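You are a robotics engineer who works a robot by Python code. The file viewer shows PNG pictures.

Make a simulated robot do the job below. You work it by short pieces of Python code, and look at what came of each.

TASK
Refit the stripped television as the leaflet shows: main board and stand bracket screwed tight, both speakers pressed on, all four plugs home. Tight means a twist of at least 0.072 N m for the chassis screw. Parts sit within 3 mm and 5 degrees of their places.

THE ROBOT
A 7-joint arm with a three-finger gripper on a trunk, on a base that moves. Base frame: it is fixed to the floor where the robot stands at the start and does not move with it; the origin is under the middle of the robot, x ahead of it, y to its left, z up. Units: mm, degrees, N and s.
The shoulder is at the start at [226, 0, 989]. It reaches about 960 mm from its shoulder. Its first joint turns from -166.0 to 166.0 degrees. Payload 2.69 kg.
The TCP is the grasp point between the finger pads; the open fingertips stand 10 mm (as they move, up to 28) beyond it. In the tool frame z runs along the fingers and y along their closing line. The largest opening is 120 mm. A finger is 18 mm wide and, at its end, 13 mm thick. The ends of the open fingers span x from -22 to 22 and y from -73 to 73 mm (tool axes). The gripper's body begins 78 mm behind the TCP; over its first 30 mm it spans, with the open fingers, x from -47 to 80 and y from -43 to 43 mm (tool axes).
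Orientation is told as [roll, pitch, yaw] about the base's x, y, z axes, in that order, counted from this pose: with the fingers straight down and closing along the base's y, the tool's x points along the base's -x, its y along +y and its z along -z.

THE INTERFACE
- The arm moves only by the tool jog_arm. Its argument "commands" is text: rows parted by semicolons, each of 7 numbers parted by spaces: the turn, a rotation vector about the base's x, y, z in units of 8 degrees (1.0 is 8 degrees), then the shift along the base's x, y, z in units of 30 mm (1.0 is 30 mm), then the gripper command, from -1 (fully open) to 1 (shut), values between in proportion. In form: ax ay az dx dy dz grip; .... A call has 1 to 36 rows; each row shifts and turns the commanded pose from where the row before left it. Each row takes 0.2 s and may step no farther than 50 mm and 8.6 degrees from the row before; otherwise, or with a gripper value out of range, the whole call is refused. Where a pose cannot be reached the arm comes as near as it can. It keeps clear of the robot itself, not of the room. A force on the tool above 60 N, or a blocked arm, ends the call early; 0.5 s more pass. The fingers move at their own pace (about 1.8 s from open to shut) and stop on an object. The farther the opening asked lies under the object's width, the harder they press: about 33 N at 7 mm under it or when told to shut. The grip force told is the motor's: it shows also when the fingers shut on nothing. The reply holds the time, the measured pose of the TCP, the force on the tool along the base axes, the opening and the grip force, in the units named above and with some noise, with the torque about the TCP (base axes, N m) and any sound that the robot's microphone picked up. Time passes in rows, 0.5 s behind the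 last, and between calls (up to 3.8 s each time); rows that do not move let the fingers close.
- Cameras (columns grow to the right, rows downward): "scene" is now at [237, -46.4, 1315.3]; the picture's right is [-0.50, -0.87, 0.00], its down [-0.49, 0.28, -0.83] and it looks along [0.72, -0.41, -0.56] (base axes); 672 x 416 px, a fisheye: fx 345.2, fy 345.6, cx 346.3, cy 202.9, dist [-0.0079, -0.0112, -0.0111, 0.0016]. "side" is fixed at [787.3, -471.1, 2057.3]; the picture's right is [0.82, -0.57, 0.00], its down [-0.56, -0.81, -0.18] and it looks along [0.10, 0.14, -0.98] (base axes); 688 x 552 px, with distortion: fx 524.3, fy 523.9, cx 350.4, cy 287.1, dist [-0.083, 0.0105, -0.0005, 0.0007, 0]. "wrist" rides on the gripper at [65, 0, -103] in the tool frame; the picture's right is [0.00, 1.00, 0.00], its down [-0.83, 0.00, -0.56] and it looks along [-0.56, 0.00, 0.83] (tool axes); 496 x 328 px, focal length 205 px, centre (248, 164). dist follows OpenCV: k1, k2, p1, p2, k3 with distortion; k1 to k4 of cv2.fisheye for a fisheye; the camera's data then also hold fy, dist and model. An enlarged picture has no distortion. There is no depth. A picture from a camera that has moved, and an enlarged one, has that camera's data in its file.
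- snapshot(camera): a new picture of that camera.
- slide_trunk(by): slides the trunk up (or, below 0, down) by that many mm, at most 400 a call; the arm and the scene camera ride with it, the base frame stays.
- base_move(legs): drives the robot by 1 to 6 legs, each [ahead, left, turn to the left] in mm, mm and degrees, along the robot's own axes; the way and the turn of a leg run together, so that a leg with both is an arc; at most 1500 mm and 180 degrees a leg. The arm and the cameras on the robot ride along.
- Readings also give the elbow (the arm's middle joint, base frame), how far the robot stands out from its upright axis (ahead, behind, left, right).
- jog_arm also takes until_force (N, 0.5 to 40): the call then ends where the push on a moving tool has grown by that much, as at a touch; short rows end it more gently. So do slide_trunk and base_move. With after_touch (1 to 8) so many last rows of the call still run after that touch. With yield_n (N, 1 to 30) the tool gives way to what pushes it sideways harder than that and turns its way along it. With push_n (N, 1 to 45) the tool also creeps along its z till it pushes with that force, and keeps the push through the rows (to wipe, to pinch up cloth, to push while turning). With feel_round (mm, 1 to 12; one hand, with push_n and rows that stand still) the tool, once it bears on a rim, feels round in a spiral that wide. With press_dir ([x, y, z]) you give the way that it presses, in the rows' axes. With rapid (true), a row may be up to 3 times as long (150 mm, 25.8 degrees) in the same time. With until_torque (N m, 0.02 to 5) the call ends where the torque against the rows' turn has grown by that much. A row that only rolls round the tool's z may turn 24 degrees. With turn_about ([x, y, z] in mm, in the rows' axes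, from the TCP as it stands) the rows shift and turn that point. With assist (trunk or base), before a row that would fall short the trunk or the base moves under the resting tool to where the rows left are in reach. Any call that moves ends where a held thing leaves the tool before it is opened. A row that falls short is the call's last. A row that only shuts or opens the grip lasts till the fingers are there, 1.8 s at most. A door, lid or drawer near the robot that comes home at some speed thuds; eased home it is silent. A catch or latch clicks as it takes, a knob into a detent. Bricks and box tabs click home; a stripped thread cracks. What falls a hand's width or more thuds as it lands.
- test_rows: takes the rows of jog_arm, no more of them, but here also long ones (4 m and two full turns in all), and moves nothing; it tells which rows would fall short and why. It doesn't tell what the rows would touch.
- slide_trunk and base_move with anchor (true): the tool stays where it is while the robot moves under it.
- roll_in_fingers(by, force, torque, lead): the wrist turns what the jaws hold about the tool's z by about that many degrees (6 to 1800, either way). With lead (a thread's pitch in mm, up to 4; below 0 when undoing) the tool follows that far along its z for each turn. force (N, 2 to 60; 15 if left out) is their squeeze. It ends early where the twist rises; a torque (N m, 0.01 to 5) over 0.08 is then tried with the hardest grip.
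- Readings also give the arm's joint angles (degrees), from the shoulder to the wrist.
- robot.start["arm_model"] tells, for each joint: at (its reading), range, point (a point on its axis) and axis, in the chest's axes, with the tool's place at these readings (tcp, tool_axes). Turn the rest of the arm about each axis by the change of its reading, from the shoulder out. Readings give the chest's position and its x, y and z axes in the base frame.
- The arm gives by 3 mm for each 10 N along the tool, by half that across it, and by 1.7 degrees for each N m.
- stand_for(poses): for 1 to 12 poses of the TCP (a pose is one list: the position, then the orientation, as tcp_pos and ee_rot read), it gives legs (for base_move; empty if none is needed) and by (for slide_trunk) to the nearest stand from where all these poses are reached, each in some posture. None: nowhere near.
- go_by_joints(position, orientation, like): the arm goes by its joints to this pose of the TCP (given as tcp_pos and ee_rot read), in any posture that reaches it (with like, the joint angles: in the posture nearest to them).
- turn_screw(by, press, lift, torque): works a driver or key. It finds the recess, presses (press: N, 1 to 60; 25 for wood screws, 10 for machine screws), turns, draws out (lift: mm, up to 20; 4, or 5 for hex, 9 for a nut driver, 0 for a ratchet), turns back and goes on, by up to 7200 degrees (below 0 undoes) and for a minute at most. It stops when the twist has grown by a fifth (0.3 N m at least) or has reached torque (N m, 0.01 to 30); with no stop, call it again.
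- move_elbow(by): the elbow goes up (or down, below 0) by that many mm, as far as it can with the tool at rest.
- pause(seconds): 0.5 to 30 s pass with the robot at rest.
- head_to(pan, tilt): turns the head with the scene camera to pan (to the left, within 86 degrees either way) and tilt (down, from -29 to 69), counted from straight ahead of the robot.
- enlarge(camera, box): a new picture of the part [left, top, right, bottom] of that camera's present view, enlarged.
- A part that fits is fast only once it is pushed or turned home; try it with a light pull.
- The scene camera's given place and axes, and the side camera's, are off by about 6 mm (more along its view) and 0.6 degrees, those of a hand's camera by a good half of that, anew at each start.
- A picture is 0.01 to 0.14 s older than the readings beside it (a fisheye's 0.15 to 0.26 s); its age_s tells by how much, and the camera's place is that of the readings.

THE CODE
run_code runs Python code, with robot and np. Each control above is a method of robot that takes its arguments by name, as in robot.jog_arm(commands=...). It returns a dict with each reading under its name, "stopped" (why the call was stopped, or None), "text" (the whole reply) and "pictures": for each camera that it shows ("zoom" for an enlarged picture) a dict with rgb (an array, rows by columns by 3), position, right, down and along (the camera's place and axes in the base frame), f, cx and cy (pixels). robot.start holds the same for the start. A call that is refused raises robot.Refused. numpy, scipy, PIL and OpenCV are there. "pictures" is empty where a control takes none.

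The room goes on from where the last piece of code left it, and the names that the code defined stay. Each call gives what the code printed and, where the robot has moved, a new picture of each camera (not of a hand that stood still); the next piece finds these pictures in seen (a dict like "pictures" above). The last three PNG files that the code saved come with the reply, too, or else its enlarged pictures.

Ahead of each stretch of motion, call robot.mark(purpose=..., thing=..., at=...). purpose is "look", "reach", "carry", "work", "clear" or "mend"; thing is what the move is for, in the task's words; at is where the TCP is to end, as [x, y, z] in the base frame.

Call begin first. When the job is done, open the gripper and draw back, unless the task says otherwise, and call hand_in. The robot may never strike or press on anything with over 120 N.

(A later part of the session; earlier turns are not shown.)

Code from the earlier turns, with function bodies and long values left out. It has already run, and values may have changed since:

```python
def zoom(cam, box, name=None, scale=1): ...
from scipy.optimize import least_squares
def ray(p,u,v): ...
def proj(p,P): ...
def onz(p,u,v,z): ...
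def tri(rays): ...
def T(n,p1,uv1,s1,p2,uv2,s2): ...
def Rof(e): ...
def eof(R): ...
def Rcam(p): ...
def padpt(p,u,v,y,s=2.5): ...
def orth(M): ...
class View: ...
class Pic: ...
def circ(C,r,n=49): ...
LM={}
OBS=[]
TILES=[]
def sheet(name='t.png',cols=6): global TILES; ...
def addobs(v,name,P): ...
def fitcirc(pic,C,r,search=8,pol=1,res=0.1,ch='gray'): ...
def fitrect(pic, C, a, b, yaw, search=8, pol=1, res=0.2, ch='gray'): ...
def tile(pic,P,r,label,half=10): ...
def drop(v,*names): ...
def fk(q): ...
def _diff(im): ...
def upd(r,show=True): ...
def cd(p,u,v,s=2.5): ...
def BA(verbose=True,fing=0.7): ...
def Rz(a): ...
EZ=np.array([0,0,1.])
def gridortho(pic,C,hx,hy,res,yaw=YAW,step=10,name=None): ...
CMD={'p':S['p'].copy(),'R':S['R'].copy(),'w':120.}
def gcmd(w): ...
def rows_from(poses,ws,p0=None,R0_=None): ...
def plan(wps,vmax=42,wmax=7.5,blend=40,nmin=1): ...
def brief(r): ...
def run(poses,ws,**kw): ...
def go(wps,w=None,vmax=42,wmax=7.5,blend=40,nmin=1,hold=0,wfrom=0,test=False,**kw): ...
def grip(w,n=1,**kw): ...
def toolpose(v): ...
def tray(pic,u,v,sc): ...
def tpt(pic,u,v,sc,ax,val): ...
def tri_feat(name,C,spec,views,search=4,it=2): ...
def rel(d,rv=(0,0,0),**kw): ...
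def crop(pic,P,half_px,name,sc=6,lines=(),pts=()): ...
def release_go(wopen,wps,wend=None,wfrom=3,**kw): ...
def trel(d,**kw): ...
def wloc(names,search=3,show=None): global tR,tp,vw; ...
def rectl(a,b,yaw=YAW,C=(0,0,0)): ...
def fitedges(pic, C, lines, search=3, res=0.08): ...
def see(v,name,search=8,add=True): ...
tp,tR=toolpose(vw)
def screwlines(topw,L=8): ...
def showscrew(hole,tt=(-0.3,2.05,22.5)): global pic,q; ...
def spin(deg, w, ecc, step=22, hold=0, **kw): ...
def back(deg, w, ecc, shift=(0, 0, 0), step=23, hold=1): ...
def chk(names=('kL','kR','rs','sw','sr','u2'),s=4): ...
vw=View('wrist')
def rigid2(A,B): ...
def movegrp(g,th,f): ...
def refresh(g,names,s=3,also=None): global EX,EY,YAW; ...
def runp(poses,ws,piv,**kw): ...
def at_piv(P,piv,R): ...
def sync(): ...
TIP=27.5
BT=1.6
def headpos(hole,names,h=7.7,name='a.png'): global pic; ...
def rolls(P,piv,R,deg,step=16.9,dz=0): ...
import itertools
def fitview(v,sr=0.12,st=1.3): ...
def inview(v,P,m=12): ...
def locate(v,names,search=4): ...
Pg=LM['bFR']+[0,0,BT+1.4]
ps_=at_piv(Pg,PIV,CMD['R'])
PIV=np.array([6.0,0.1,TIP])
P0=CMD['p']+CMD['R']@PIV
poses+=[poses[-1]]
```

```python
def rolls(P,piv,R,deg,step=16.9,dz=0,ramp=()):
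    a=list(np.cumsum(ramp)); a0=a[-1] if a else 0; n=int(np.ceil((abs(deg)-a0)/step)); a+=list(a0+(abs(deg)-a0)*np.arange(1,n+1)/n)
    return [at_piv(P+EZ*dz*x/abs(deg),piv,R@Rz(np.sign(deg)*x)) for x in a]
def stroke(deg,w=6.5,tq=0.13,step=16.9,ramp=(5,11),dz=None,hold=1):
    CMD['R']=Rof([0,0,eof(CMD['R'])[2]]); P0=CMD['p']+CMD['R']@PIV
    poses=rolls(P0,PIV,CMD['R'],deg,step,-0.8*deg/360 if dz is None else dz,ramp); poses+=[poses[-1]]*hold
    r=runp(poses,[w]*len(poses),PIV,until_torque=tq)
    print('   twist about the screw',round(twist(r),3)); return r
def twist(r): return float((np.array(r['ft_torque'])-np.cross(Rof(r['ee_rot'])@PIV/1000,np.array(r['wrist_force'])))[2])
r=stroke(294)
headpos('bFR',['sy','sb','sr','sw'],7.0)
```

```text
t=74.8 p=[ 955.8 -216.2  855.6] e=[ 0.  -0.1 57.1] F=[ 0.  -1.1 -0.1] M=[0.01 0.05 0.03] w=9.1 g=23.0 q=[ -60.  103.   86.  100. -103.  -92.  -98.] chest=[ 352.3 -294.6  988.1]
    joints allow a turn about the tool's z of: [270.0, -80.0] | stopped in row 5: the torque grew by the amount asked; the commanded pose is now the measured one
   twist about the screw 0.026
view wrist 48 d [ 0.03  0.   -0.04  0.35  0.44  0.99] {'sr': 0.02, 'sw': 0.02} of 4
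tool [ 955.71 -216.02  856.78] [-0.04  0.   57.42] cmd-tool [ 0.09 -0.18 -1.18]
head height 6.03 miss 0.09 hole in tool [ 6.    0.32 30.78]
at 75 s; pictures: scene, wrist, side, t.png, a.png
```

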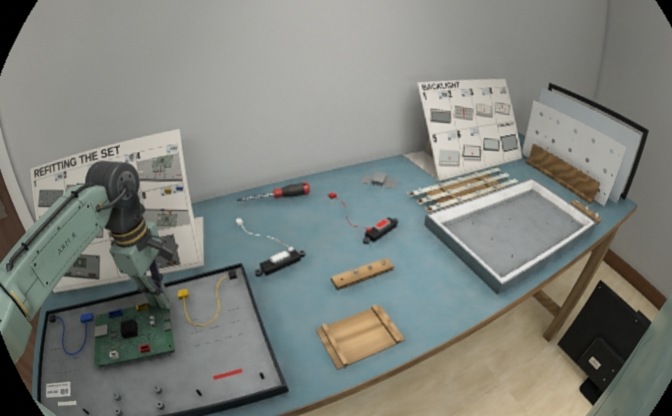

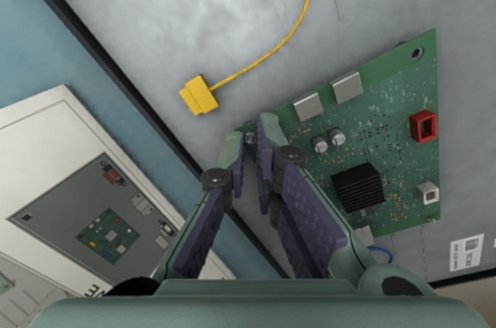

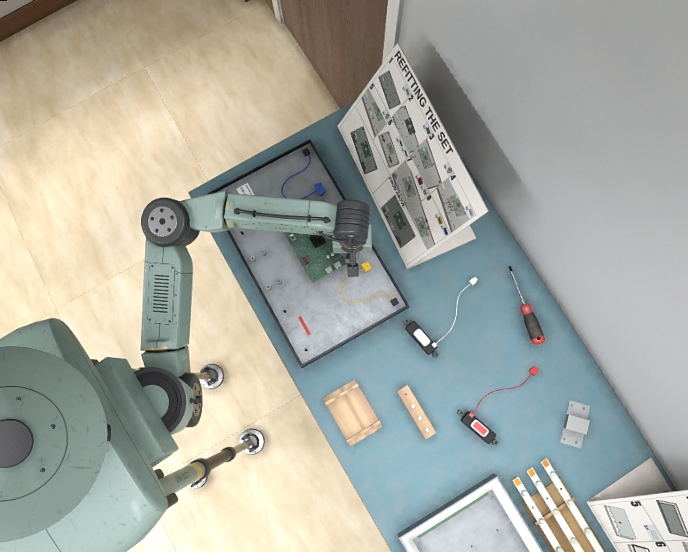

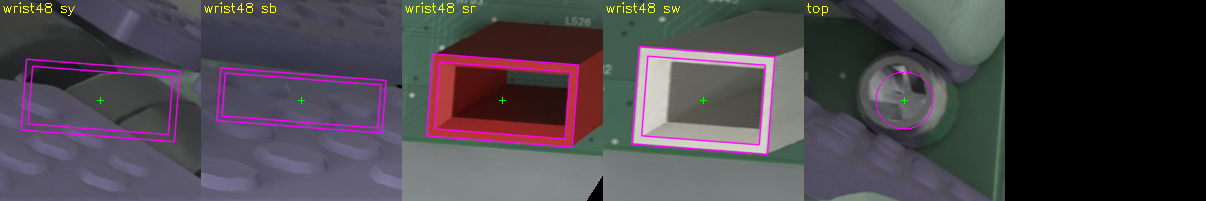

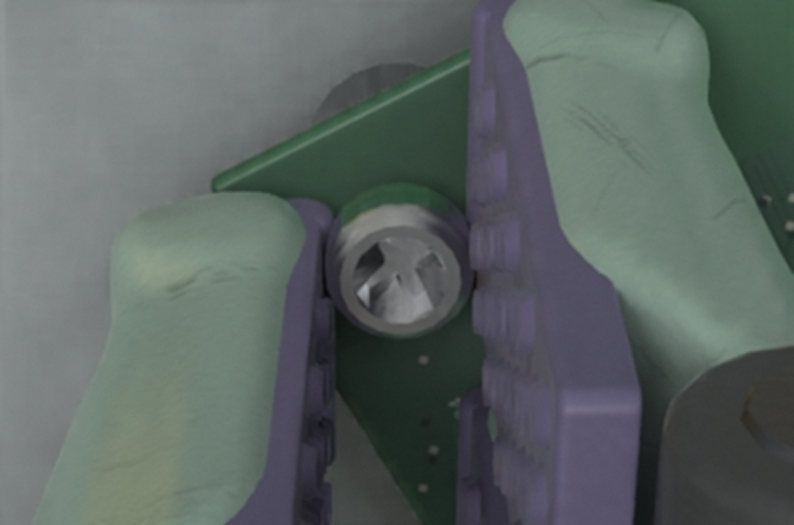

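```python
r=stroke(60,step=7.5,ramp=(4,),tq=0.16,hold=1)
headpos('bFR',['sy','sb','sr','sw','u1','u2'],7.0)
```

```text
t=75.9 p=[ 956.4 -216.7  855.1] e=[ 0.   0.  48.8] F=[-0.2  0.3 -0.7] M=[0.   0.01 0.01] w=9.1 g=22.3 q=[ -60.  102.   85.   99. -103.  -93.  -89.] chest=[ 352.3 -294.6  988.1]
    joints allow a turn about the tool's z of: [260.0, -90.0] | stopped in row 3: the torque grew by the amount asked; the commanded pose is now the measured one
   twist about the screw 0.012
view wrist 49 d [ 0.01  0.01 -0.06  0.15 -0.8   0.17] {'sr': 0.07, 'sw': 0.02, 'u1': 0.01, 'u2': 0.07} of 6
tool [ 956.29 -216.83  856.83] [ 0.02  0.03 49.04] cmd-tool [ 0.11  0.13 -1.73]
head height 3.29 miss 1.29 hole in tool [ 5.74  0.39 30.83]
at 76 s; pictures: scene, wrist, side, t.png, a.png
```

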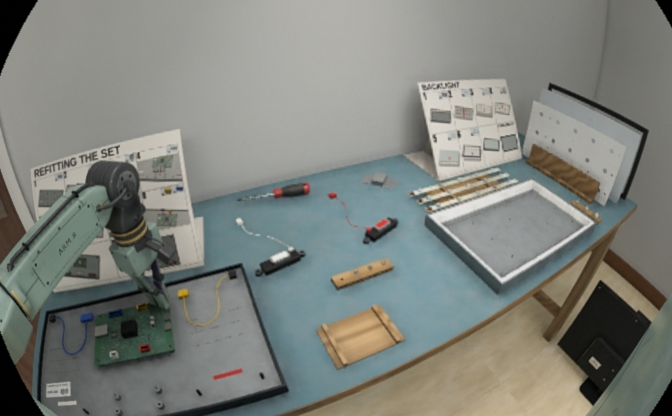

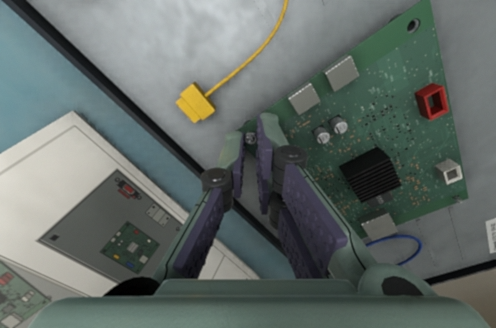

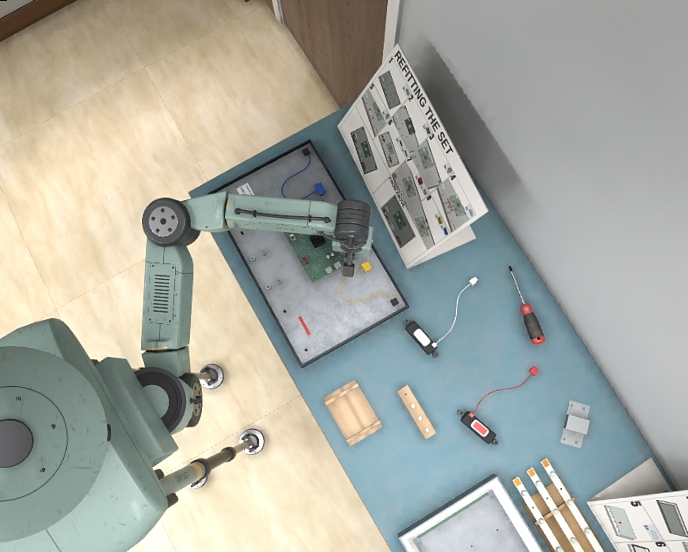

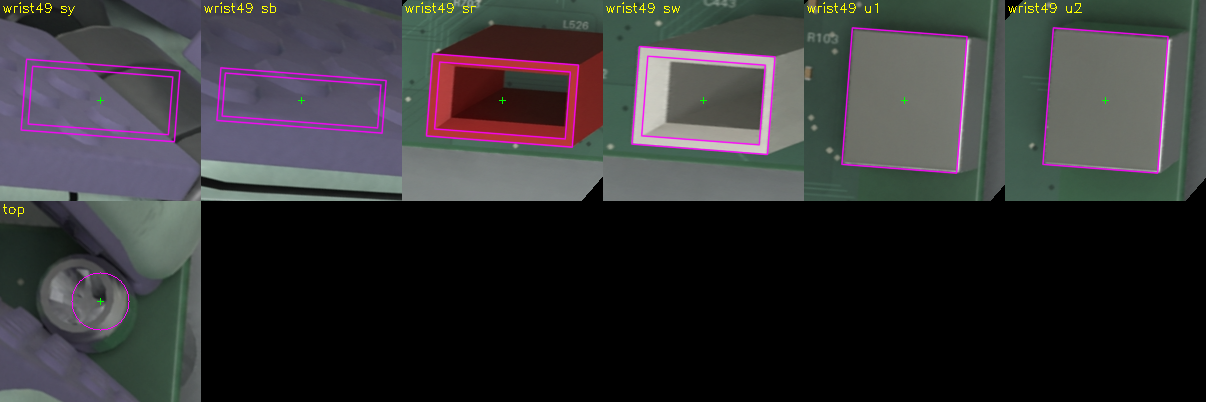

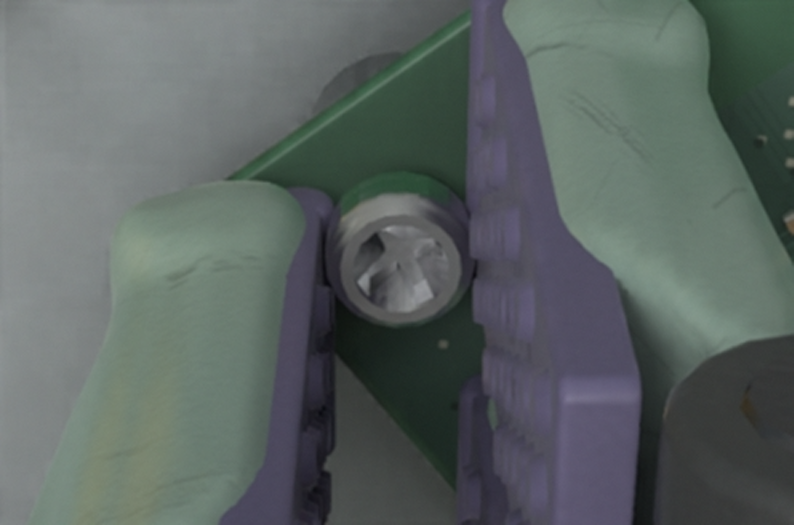

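```python
vc=View('scene'); locate(vc,['kL','kR','rs','sr','u2','u1','sy'],3); TILES.clear()
b=LM['bFR']; ps=vc.at(b+[0,0,5],8); print(ps.f)
crop(ps,b+[0,0,5],45,'a.png',10); crop(ps,b+[0,0,5],45,'b.png',10,lines=[circ(b+[0,0,7.2],3.6),circ(b+[0,0,1.6],4.5)]);
pic=vw.at(b+[0,0,5],8); pic.save('c.png',2.5,lines=[circ(b+[0,0,7.2],3.6),circ(b+[0,0,1.6],4.5)])
```

```text
view scene 50 d [-0.   -0.   -0.01 -0.21  0.25  0.12] {'rs': 0.06, 'sr': 0.05, 'u2': 0.09, 'u1': 0.14, 'sy': 0.09} of 5
2506.8
at 76 s; pictures: a.png, b.png, c.png
```

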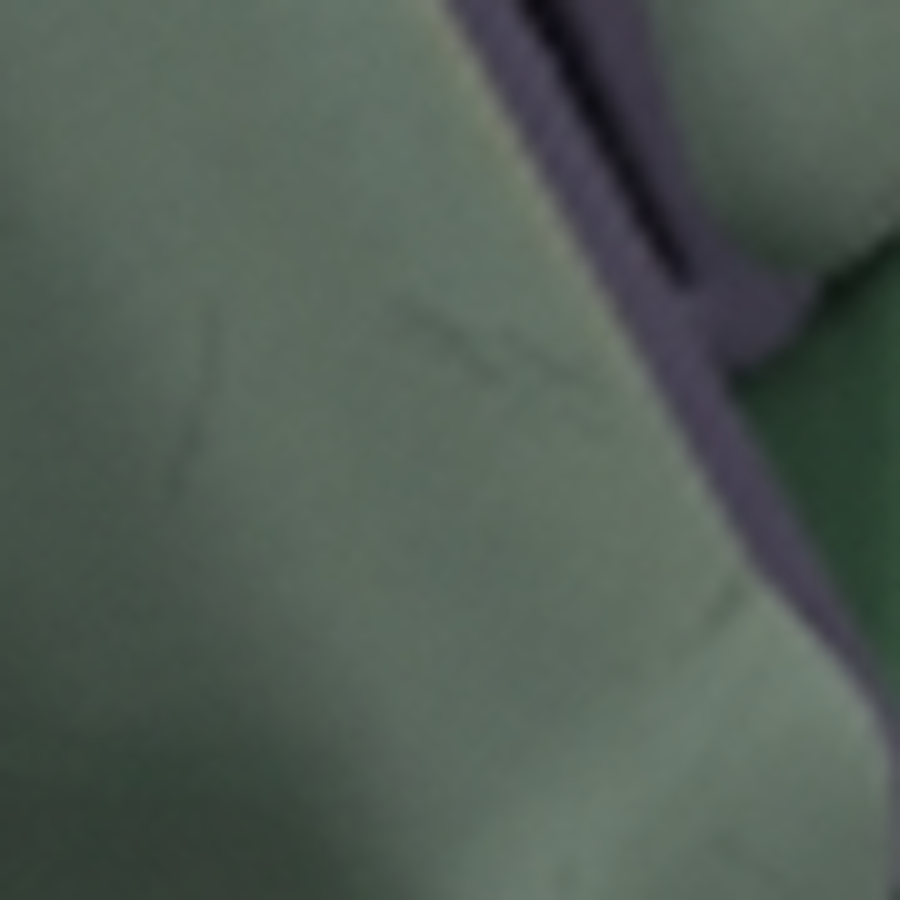

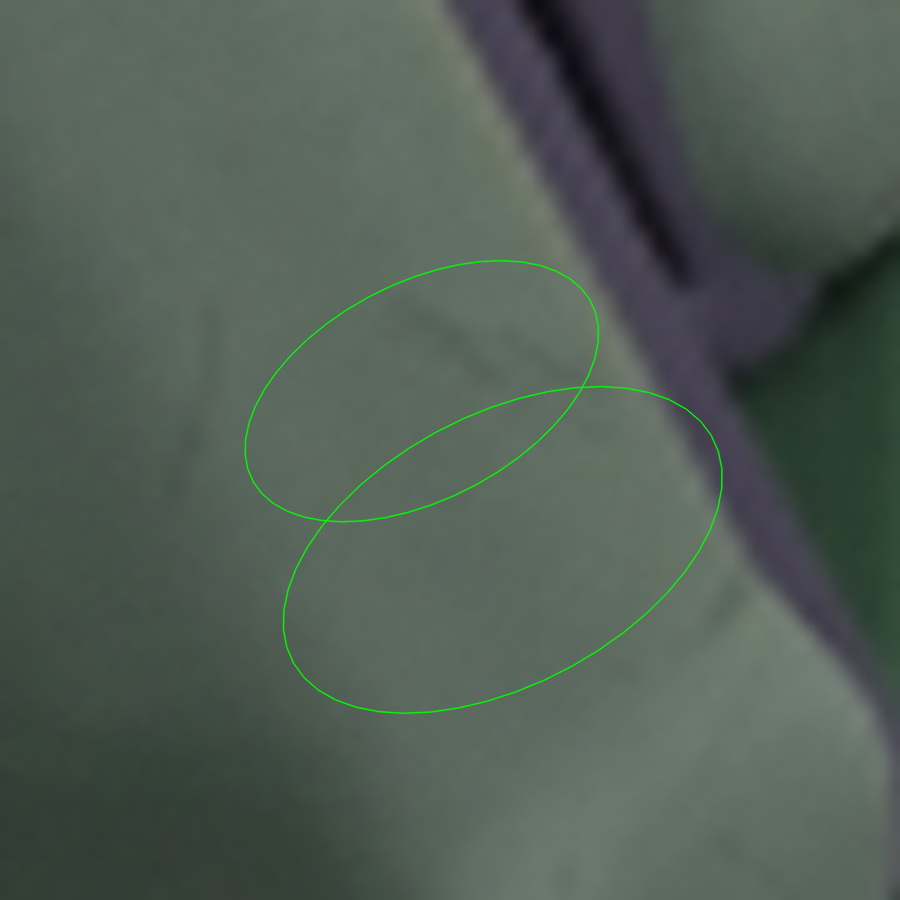

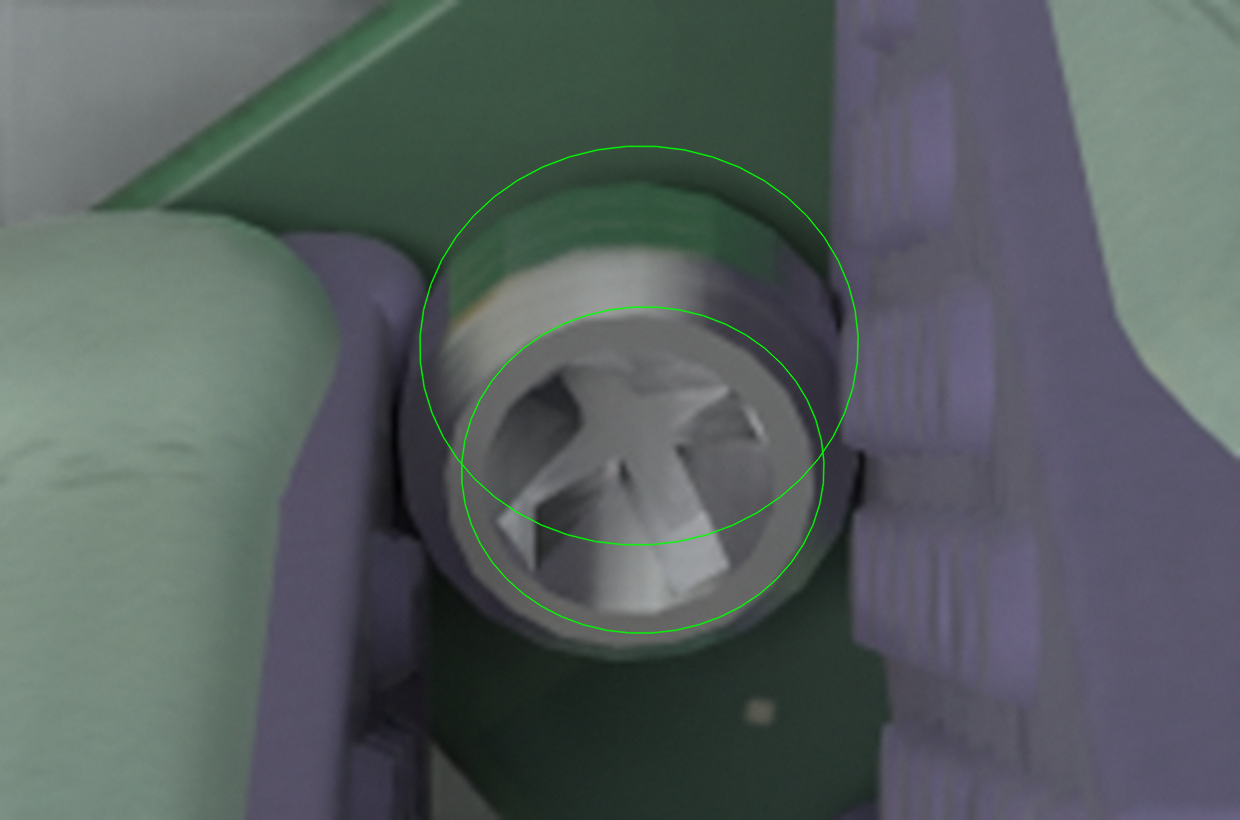

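```python
P0=CMD['p']+CMD['R']@PIV; poses=rolls(P0,PIV,CMD['R'],4,2); poses+=[poses[-1]]*2
r=runp(poses,[6.5]*len(poses),PIV); print(twist(r))
vc=View('scene'); crop(vc.at(b+[0,20,5],20),b+[0,20,5],130,'a.png',4)
vw=View('wrist'); pic=vw.at(b+[0,0,5],8); pic.save('c.png',2)
chk()
```

```text
t=76.7 p=[ 956.7 -217.   855.1] e=[ 0.  -0.1 44.9] F=[ 0.8 -0.6  0.4] M=[ 0.04 -0.01  0.05] w=9.1 g=22.5 q=[ -60.  102.   85.   99. -103.  -93.  -86.] chest=[ 352.3 -294.6  988.1]
    mean force: [0.6, -0.74, 0.51] | joints allow a turn about the tool's z of: [250.0, -90.0]
0.04412361920355445
kL [-0.    0.03]; kR [0.01 0.02]; rs [-0.02 -0.03]; sw [-0.01  0.08]; sr [-0.01  0.11]; u2 [ 0.04 -0.01];
at 77 s; pictures: scene, wrist, side, a.png, c.png, t.png
```

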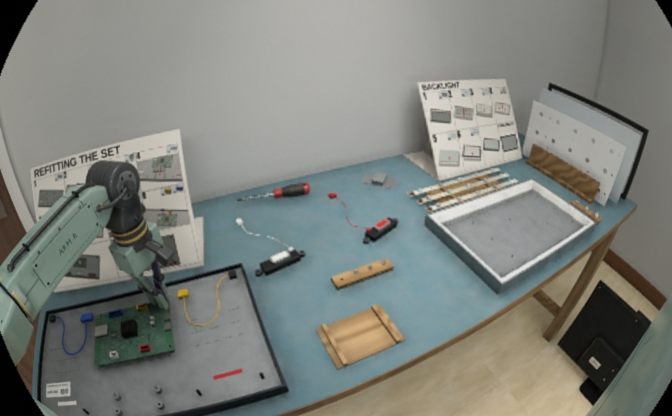

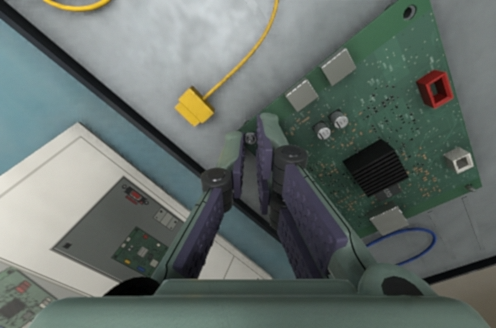

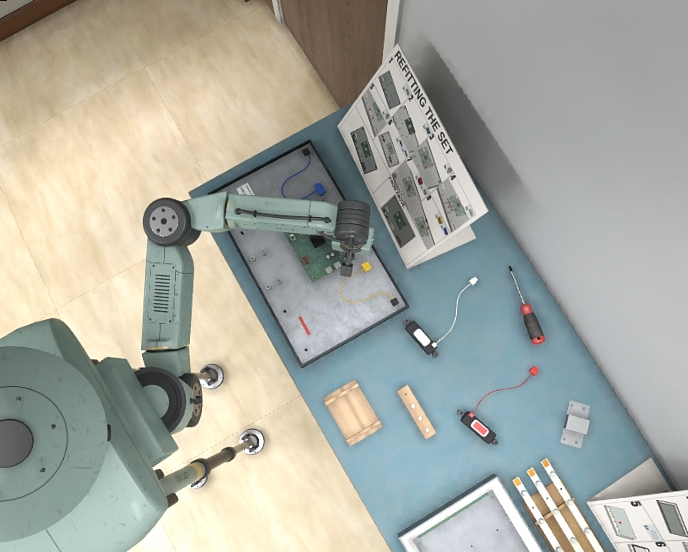

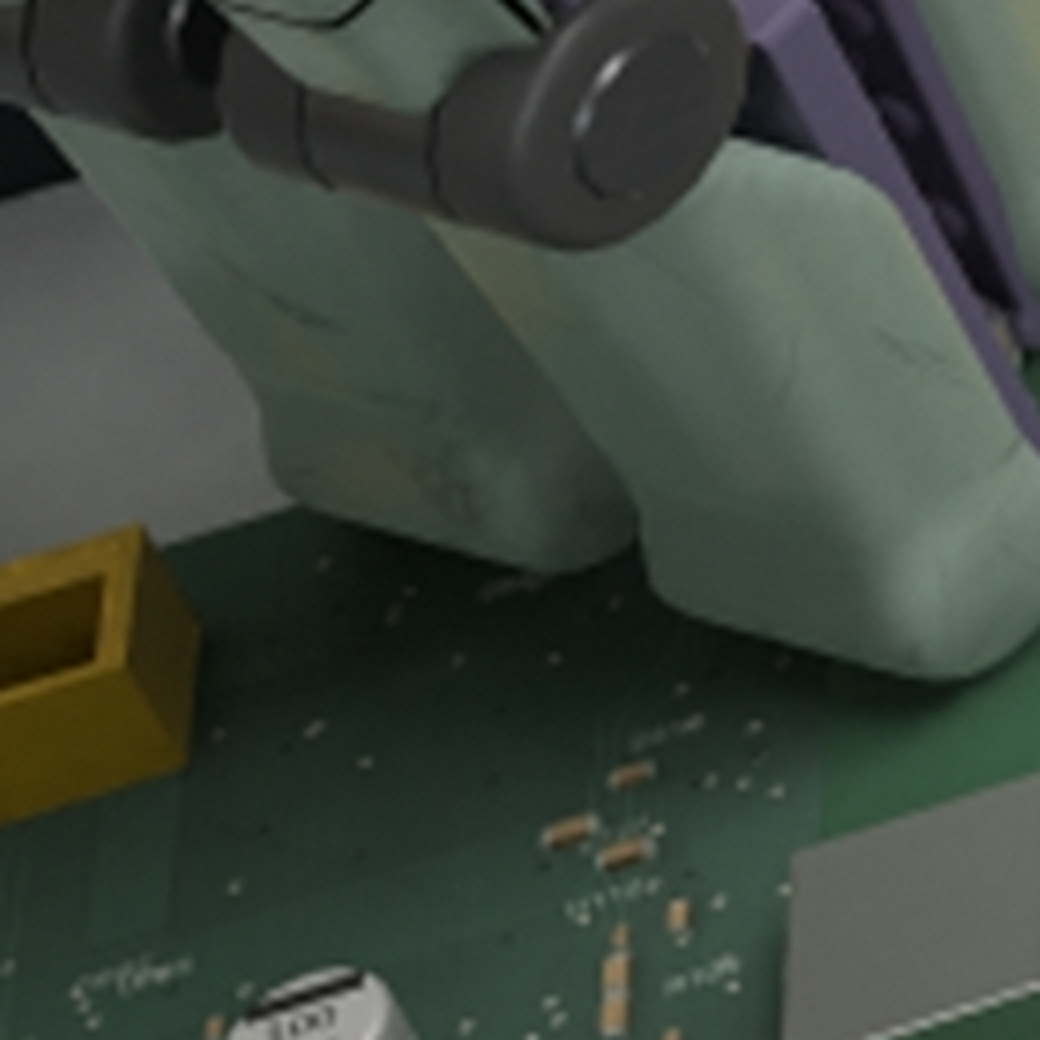

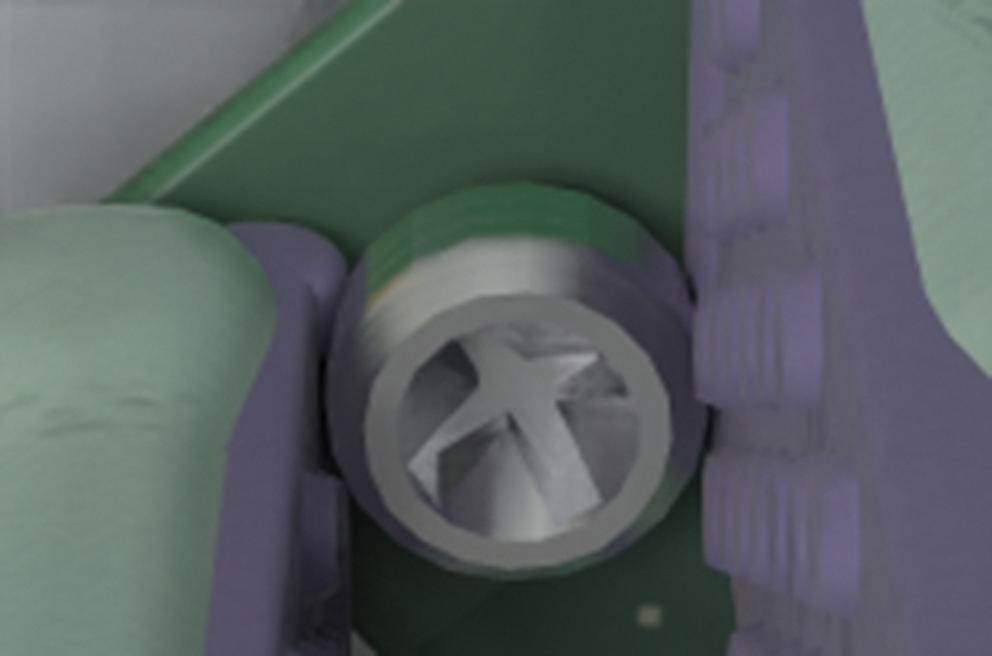

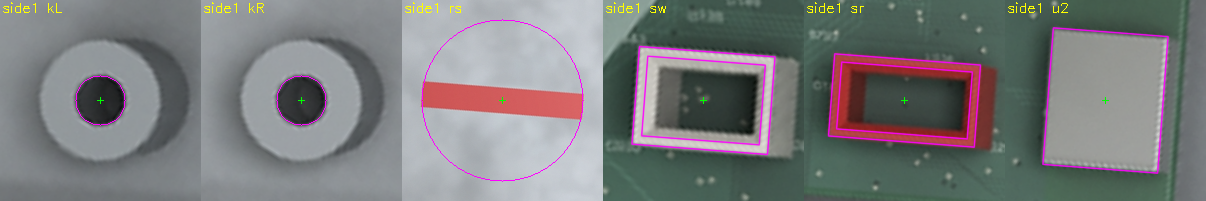

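```python
r=stroke(222,tq=0.2,step=14)
headpos('bFR',['sy','sb','sr','sw','u1','u2'],7.0)
pic=vw.at(b+[0,0,5],8); pic.save('a.png',2,lines=[circ(b+[0,0,7.0],3.6),circ(b+[0,0,1.6],4.5)])
```

```text
t=82.0 p=[ 944.2 -221.5  856.2] e=[   0.    -0.2 -177.4] F=[-3.  -1.4 -1. ] M=[-0.04  0.06 -0.02] w=9.1 g=22.2 q=[ -59.   94.   78.  102.  -97. -101.  134.] chest=[ 353.3 -294.7  987.8]
    joints allow a turn about the tool's z of: [30.0, -310.0]
   twist about the screw -0.012
view wrist 53 d [ 0.03 -0.02 -0.06 -0.13  0.3  -0.11] {'sy': 0.09, 'sb': 0.0, 'sr': 0.06, 'sw': 0.07, 'u1': 0.08, 'u2': 0.0} of 6
tool [ 945.16 -220.87  856.39] [  -0.06   -0.27 -177.14] cmd-tool [ 1.21 -0.48 -1.79]
head height 9.27 miss 0.34 hole in tool [ 7.19  0.43 30.35]
at 82 s; pictures: scene, wrist, side, t.png, a.png
```

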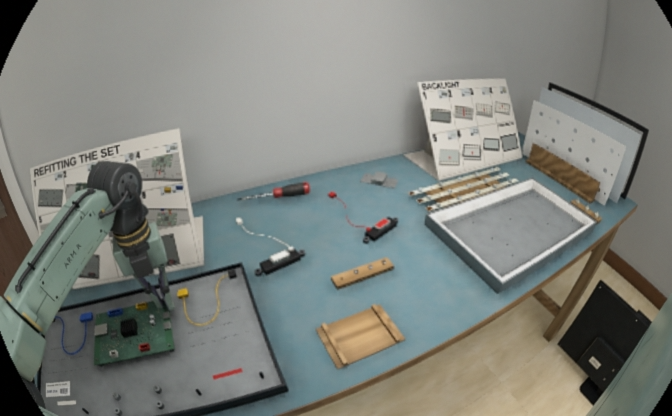

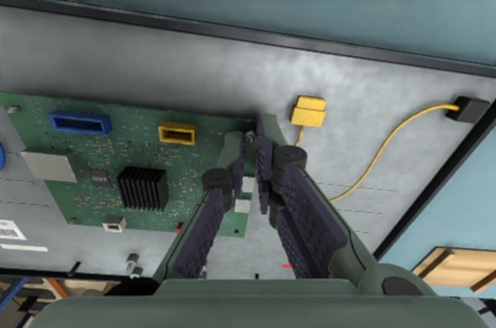

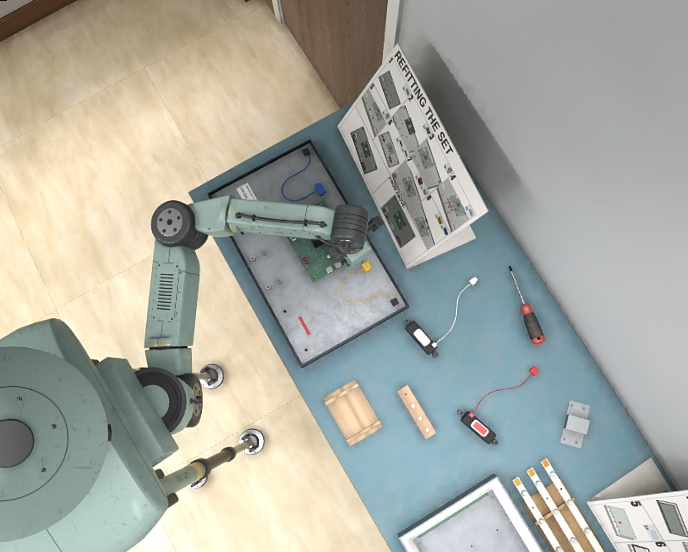

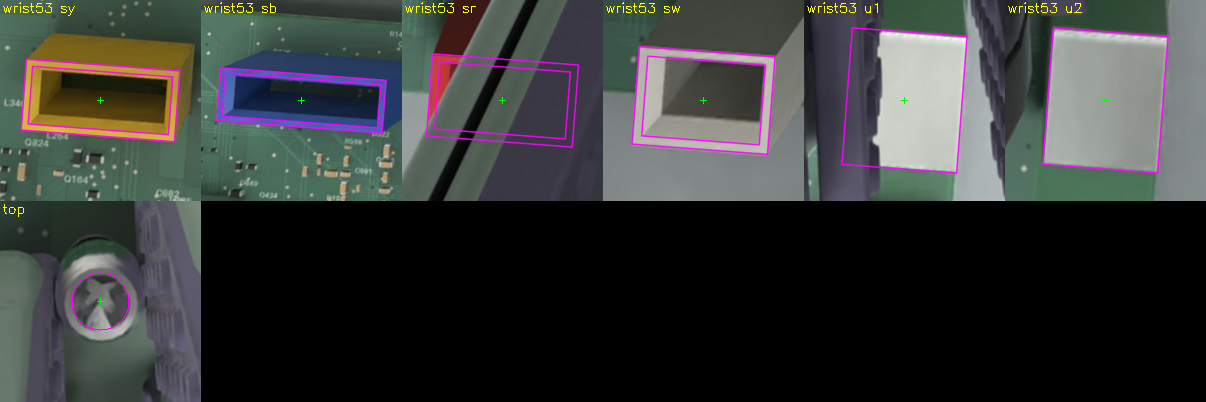

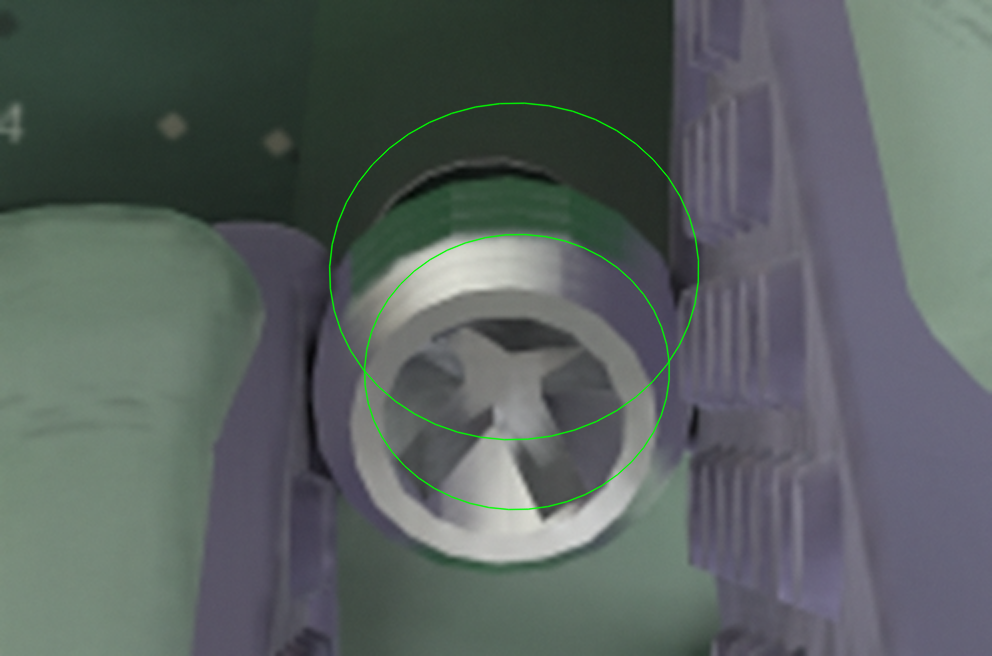

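```python
chk(('kL','kR','rs','sw','sr','u2','u1','bNR'))
vc=View('scene'); locate(vc,['kL','kR','rs'],3); TILES.clear()
ps=vc.at(b+[0,0,5],8); crop(ps,b+[0,0,5],60,'b.png',8,lines=[circ(b+[0,0,7.2],3.6),circ(b+[0,0,1.6],4.5)]);
```

```text
kL [-0.01  0.04]; kR [0.   0.03]; rs [-0.02 -0.02]; sw [ 0.98 -0.34]; sr [ 1.16 -0.29]; u2 [ 1.29 -0.34]; u1 [ 1.21 -0.31]; bNR [ 0.02 -0.03]; 
view scene 54 d [ 0.01  0.    0.   -0.03  0.09 -0.01] {'rs': 0.0} of 1
at 82 s; pictures: t.png, b.png
```

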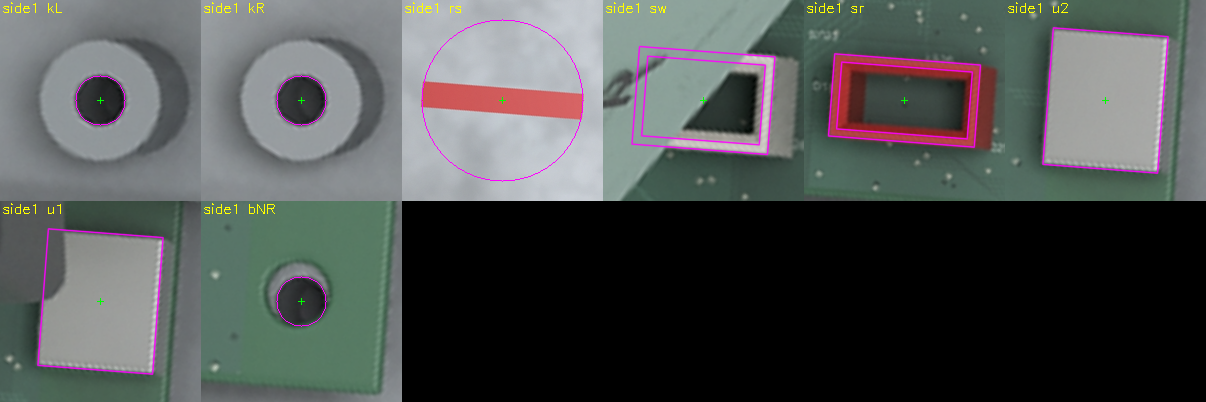

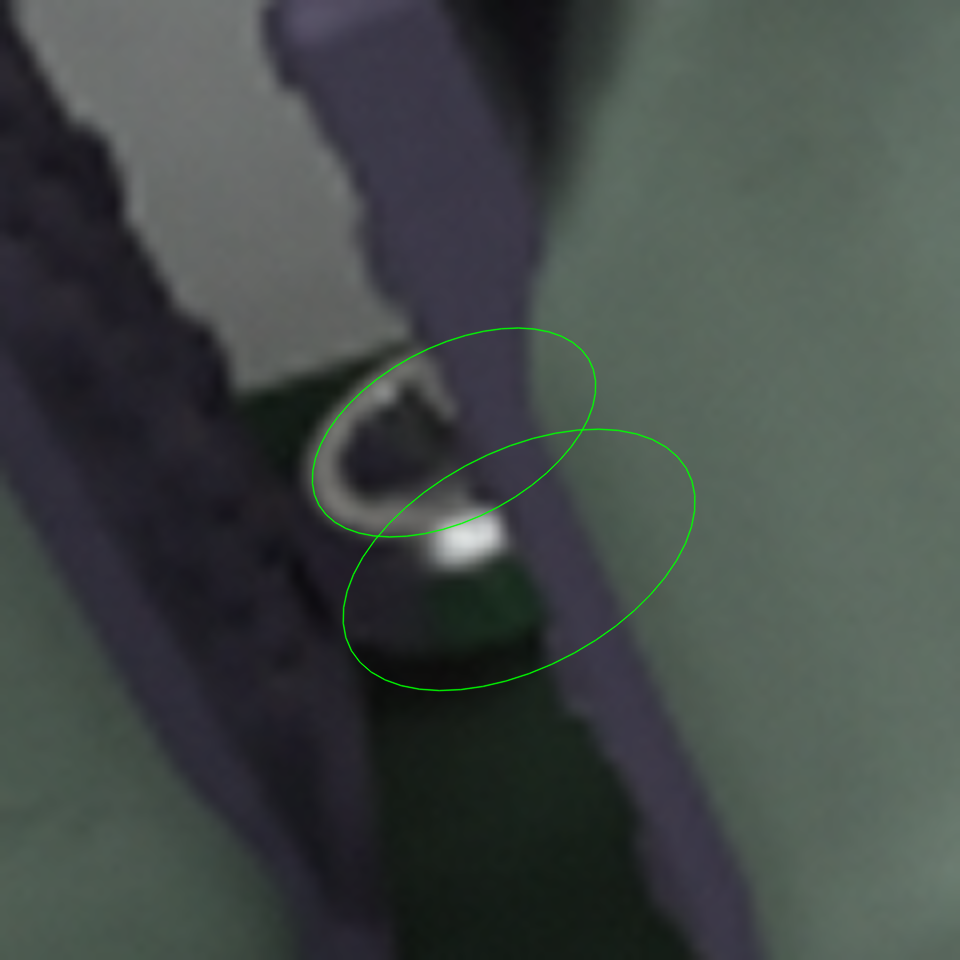

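```python
refresh('bd',['sr','u2','u1'],3); TILES.clear()
BD=['sy','sb','sr','sw','u1','u2']
def head(hole,h,names=BD,name='a.png'):
    global pic,HP
    wloc(names); TILES.clear(); top=LM[hole]+[0,0,h]; pic=vw.at(top,12)
    HP=fitedges(pic,top,[circ([0,0,0],3.6),circ([0,0,0],2.87)],2.5); t=tR.T@(HP-tp)
    print('head in tool',t,'head-hole',(HP-top)[:2]); pic.save(name,1.6,lines=[circ(HP,3.6)]); return t
def swing(deg,w=17,lift=6.5,dz=0.0):
    P0=CMD['p']+CMD['R']@PIV; R=CMD['R']; Ph=P0+EZ*lift
    poses=[at_piv(P0,PIV,R)]+([at_piv(Ph,PIV,R)] if lift else [])+rolls(Ph,PIV,R,-deg); Re=poses[-1][1]
    poses+=([at_piv(P0+EZ*(2.5+dz),PIV,Re)] if lift else [])+[at_piv(P0+EZ*dz,PIV,Re)]*2
    return runp(poses,[w]*len(poses),PIV)
def regrip(zt,w=6.5):
    sync(); ps_=at_piv([HP[0],HP[1],zt],PIV,CMD['R'])
    return runp([ps_]*3,[CMD['w'],w,w],PIV)
PIV=np.array([6.1,0.1,TIP])
r=swing(218,dz=0.5)
head('bFR',7.0)
r=regrip(LM['bFR'][2]+BT+1.6)
head('bFR',7.0,name='b.png')
```

```text
bd turn 0.04 shift [ 1.22 -0.31] res [0.06 0.07 0.03]
t=86.0 p=[ 956.9 -216.8  857.8] e=[ 0.   0.2 40.8] F=[ 0.1 -0.5  1.1] M=[-0.02  0.01  0.01] w=17.3 g=0.1 q=[ -60.  108.   90.   99. -108.  -87.  -79.] chest=[ 352.2 -294.5  988.3]
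    joints allow a turn about the tool's z of: [250.0, -100.0]
view wrist 55 d [-0.01  0.01 -0.01 -0.74 -0.99  0.6 ] {'sr': 0.03, 'sw': 0.02, 'u1': 0.04, 'u2': 0.06} of 6
tool [ 957.07 -216.81  857.72] [-0.02  0.16 40.94] cmd-tool [ 0.09 -0.43 -2.61]
head in tool [ 6.25  0.01 24.73] head-hole [ 0.07 -0.03]
t=86.9 p=[ 956.6 -218.7  856.2] e=[ 0.   0.2 40.7] F=[ 0.5 -2.   3.5] M=[-0.04  0.03  0.01] w=9.1 g=8.5 q=[ -60.  108.   90.   99. -108.  -87.  -80.] chest=[ 352.  -294.6  988.4]
    mean force: [-0.49, -1.24, 2.64] | joints allow a turn about the tool's z of: [250.0, -100.0]
view wrist 56 d [ 0.02  0.02 -0.09 -1.38  0.27  0.55] {'sr': 0.04, 'sw': 0.04, 'u1': 0.03, 'u2': 0.08} of 6
tool [ 956.28 -216.96  856.75] [-0.04  0.17 40.86] cmd-tool [ 0.69 -0.08 -0.05]
head in tool [ 5.11  0.09 23.76] head-hole [0.09 0.63]
at 87 s; pictures: scene, wrist, side, a.png, b.png
```

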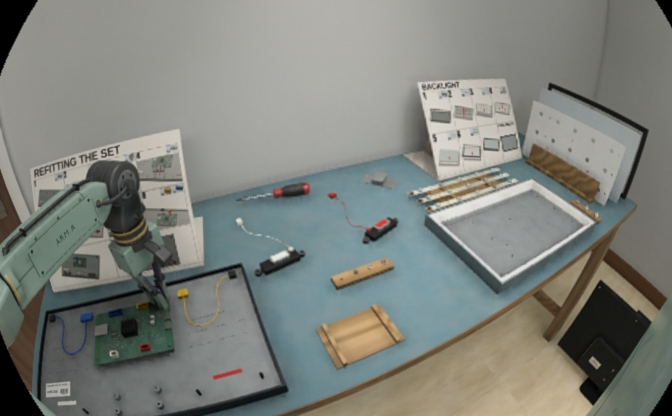

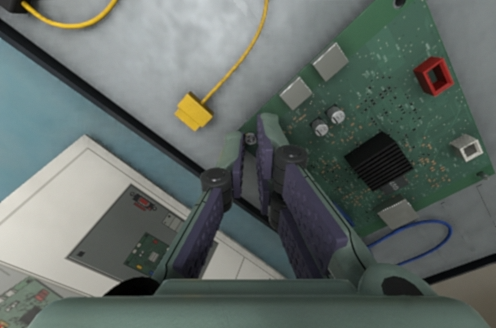

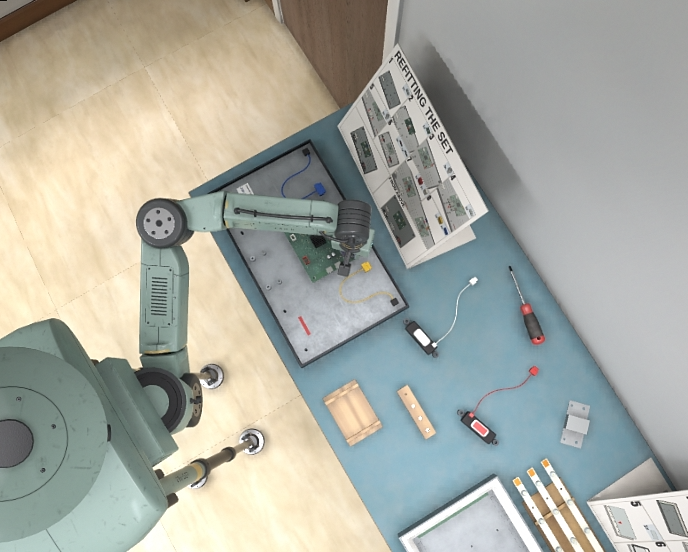

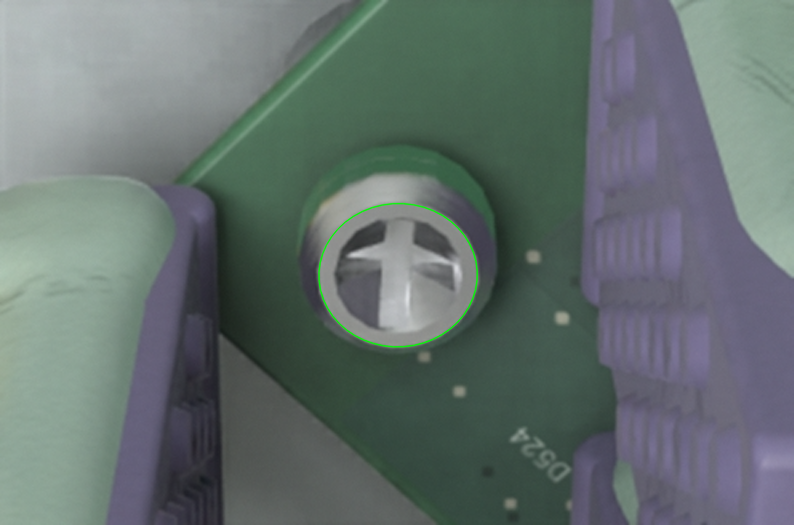

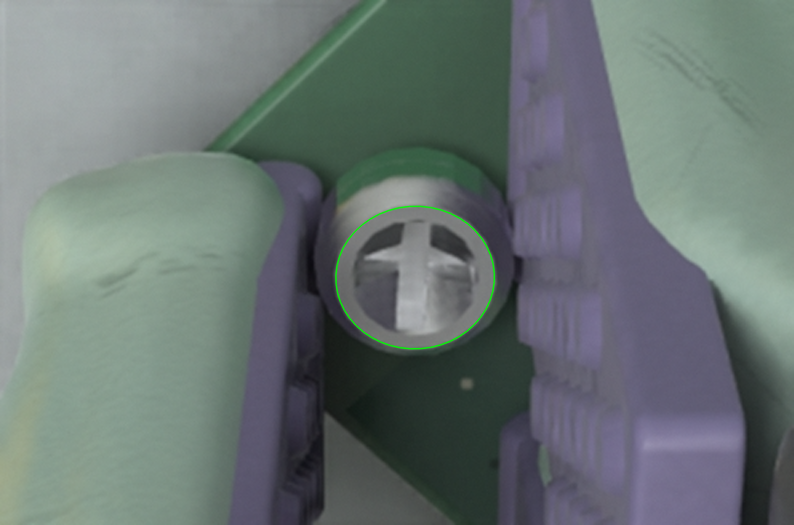

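```python
TIP=29.2; PIV=np.array([6.1,0.1,TIP])
refresh('bd',['sr','u2','sw'],3); TILES.clear()
pp=CMD['p']+CMD['R']@np.array([-0.6,0,-1.5])
r=run([(CMD['p'],CMD['R']),(pp,CMD['R']),(pp,CMD['R']),(pp,CMD['R'])],[14,14,6.5,6.5])
t=head('bFR',7.0); PIV[:2]=t[:2]
r=stroke(222,tq=0.13,step=14)
head('bFR',6.5,name='b.png')
```

```text
bd turn 0.12 shift [ 0.01 -0.6 ] res [0.04 0.08 0.03]
t=88.7 p=[ 956.4 -218.1  856.4] e=[ 0.   0.2 40.7] F=[ 0.1 -0.2  0.6] M=[ 0.02 -0.03 -0.01] w=9.1 g=22.2 q=[ -60.  108.   90.   99. -108.  -87.  -80.] chest=[ 352.4 -294.5  988.3]
    mean force: [0.04, -0.55, 0.05] | joints allow a turn about the tool's z of: [250.0, -100.0]
    aim [ 957.43 -216.65  858.21] err [-1.03 -1.45 -1.81] [-0.13  0.15 -0.1 ]
view wrist 57 d [-0.05 -0.01 -0.06  0.1  -1.    0.86] {'sr': 0.02, 'sw': 0.04, 'u1': 0.07, 'u2': 0.09} of 6
tool [ 957.49 -217.34  856.89] [ 0.03  0.06 40.93] cmd-tool [-0.06  0.69  1.31]
head in tool [ 6.29  0.09 23.89] head-hole [ 0.42 -0.48]
t=92.6 p=[ 945.3 -221.2  857.1] e=[ -0.1  -0.3 178.6] F=[-3.   0.6 -3.5] M=[0.   0.14 0.04] w=8.7 g=21.9 q=[ -59.   94.   78.  102.  -97. -101.  138.] chest=[ 352.5 -294.4  988.4]
    joints allow a turn about the tool's z of: [30.0, -320.0]
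   twist about the screw 0.037
view wrist 58 d [ 0.01  0.    0.29  1.06 -0.6   0.76] {'sy': 0.11, 'sb': 0.02, 'sw': 0.08, 'u2': 0.04} of 6
tool [ 946.19 -221.51  856.97] [ -0.3   -0.27 179.08] cmd-tool [0.13 1.05 0.74]
head in tool [ 6.14  0.14 24.44] head-hole [-0.01 -0.7 ]
at 93 s; pictures: scene, wrist, side, a.png, b.png
```

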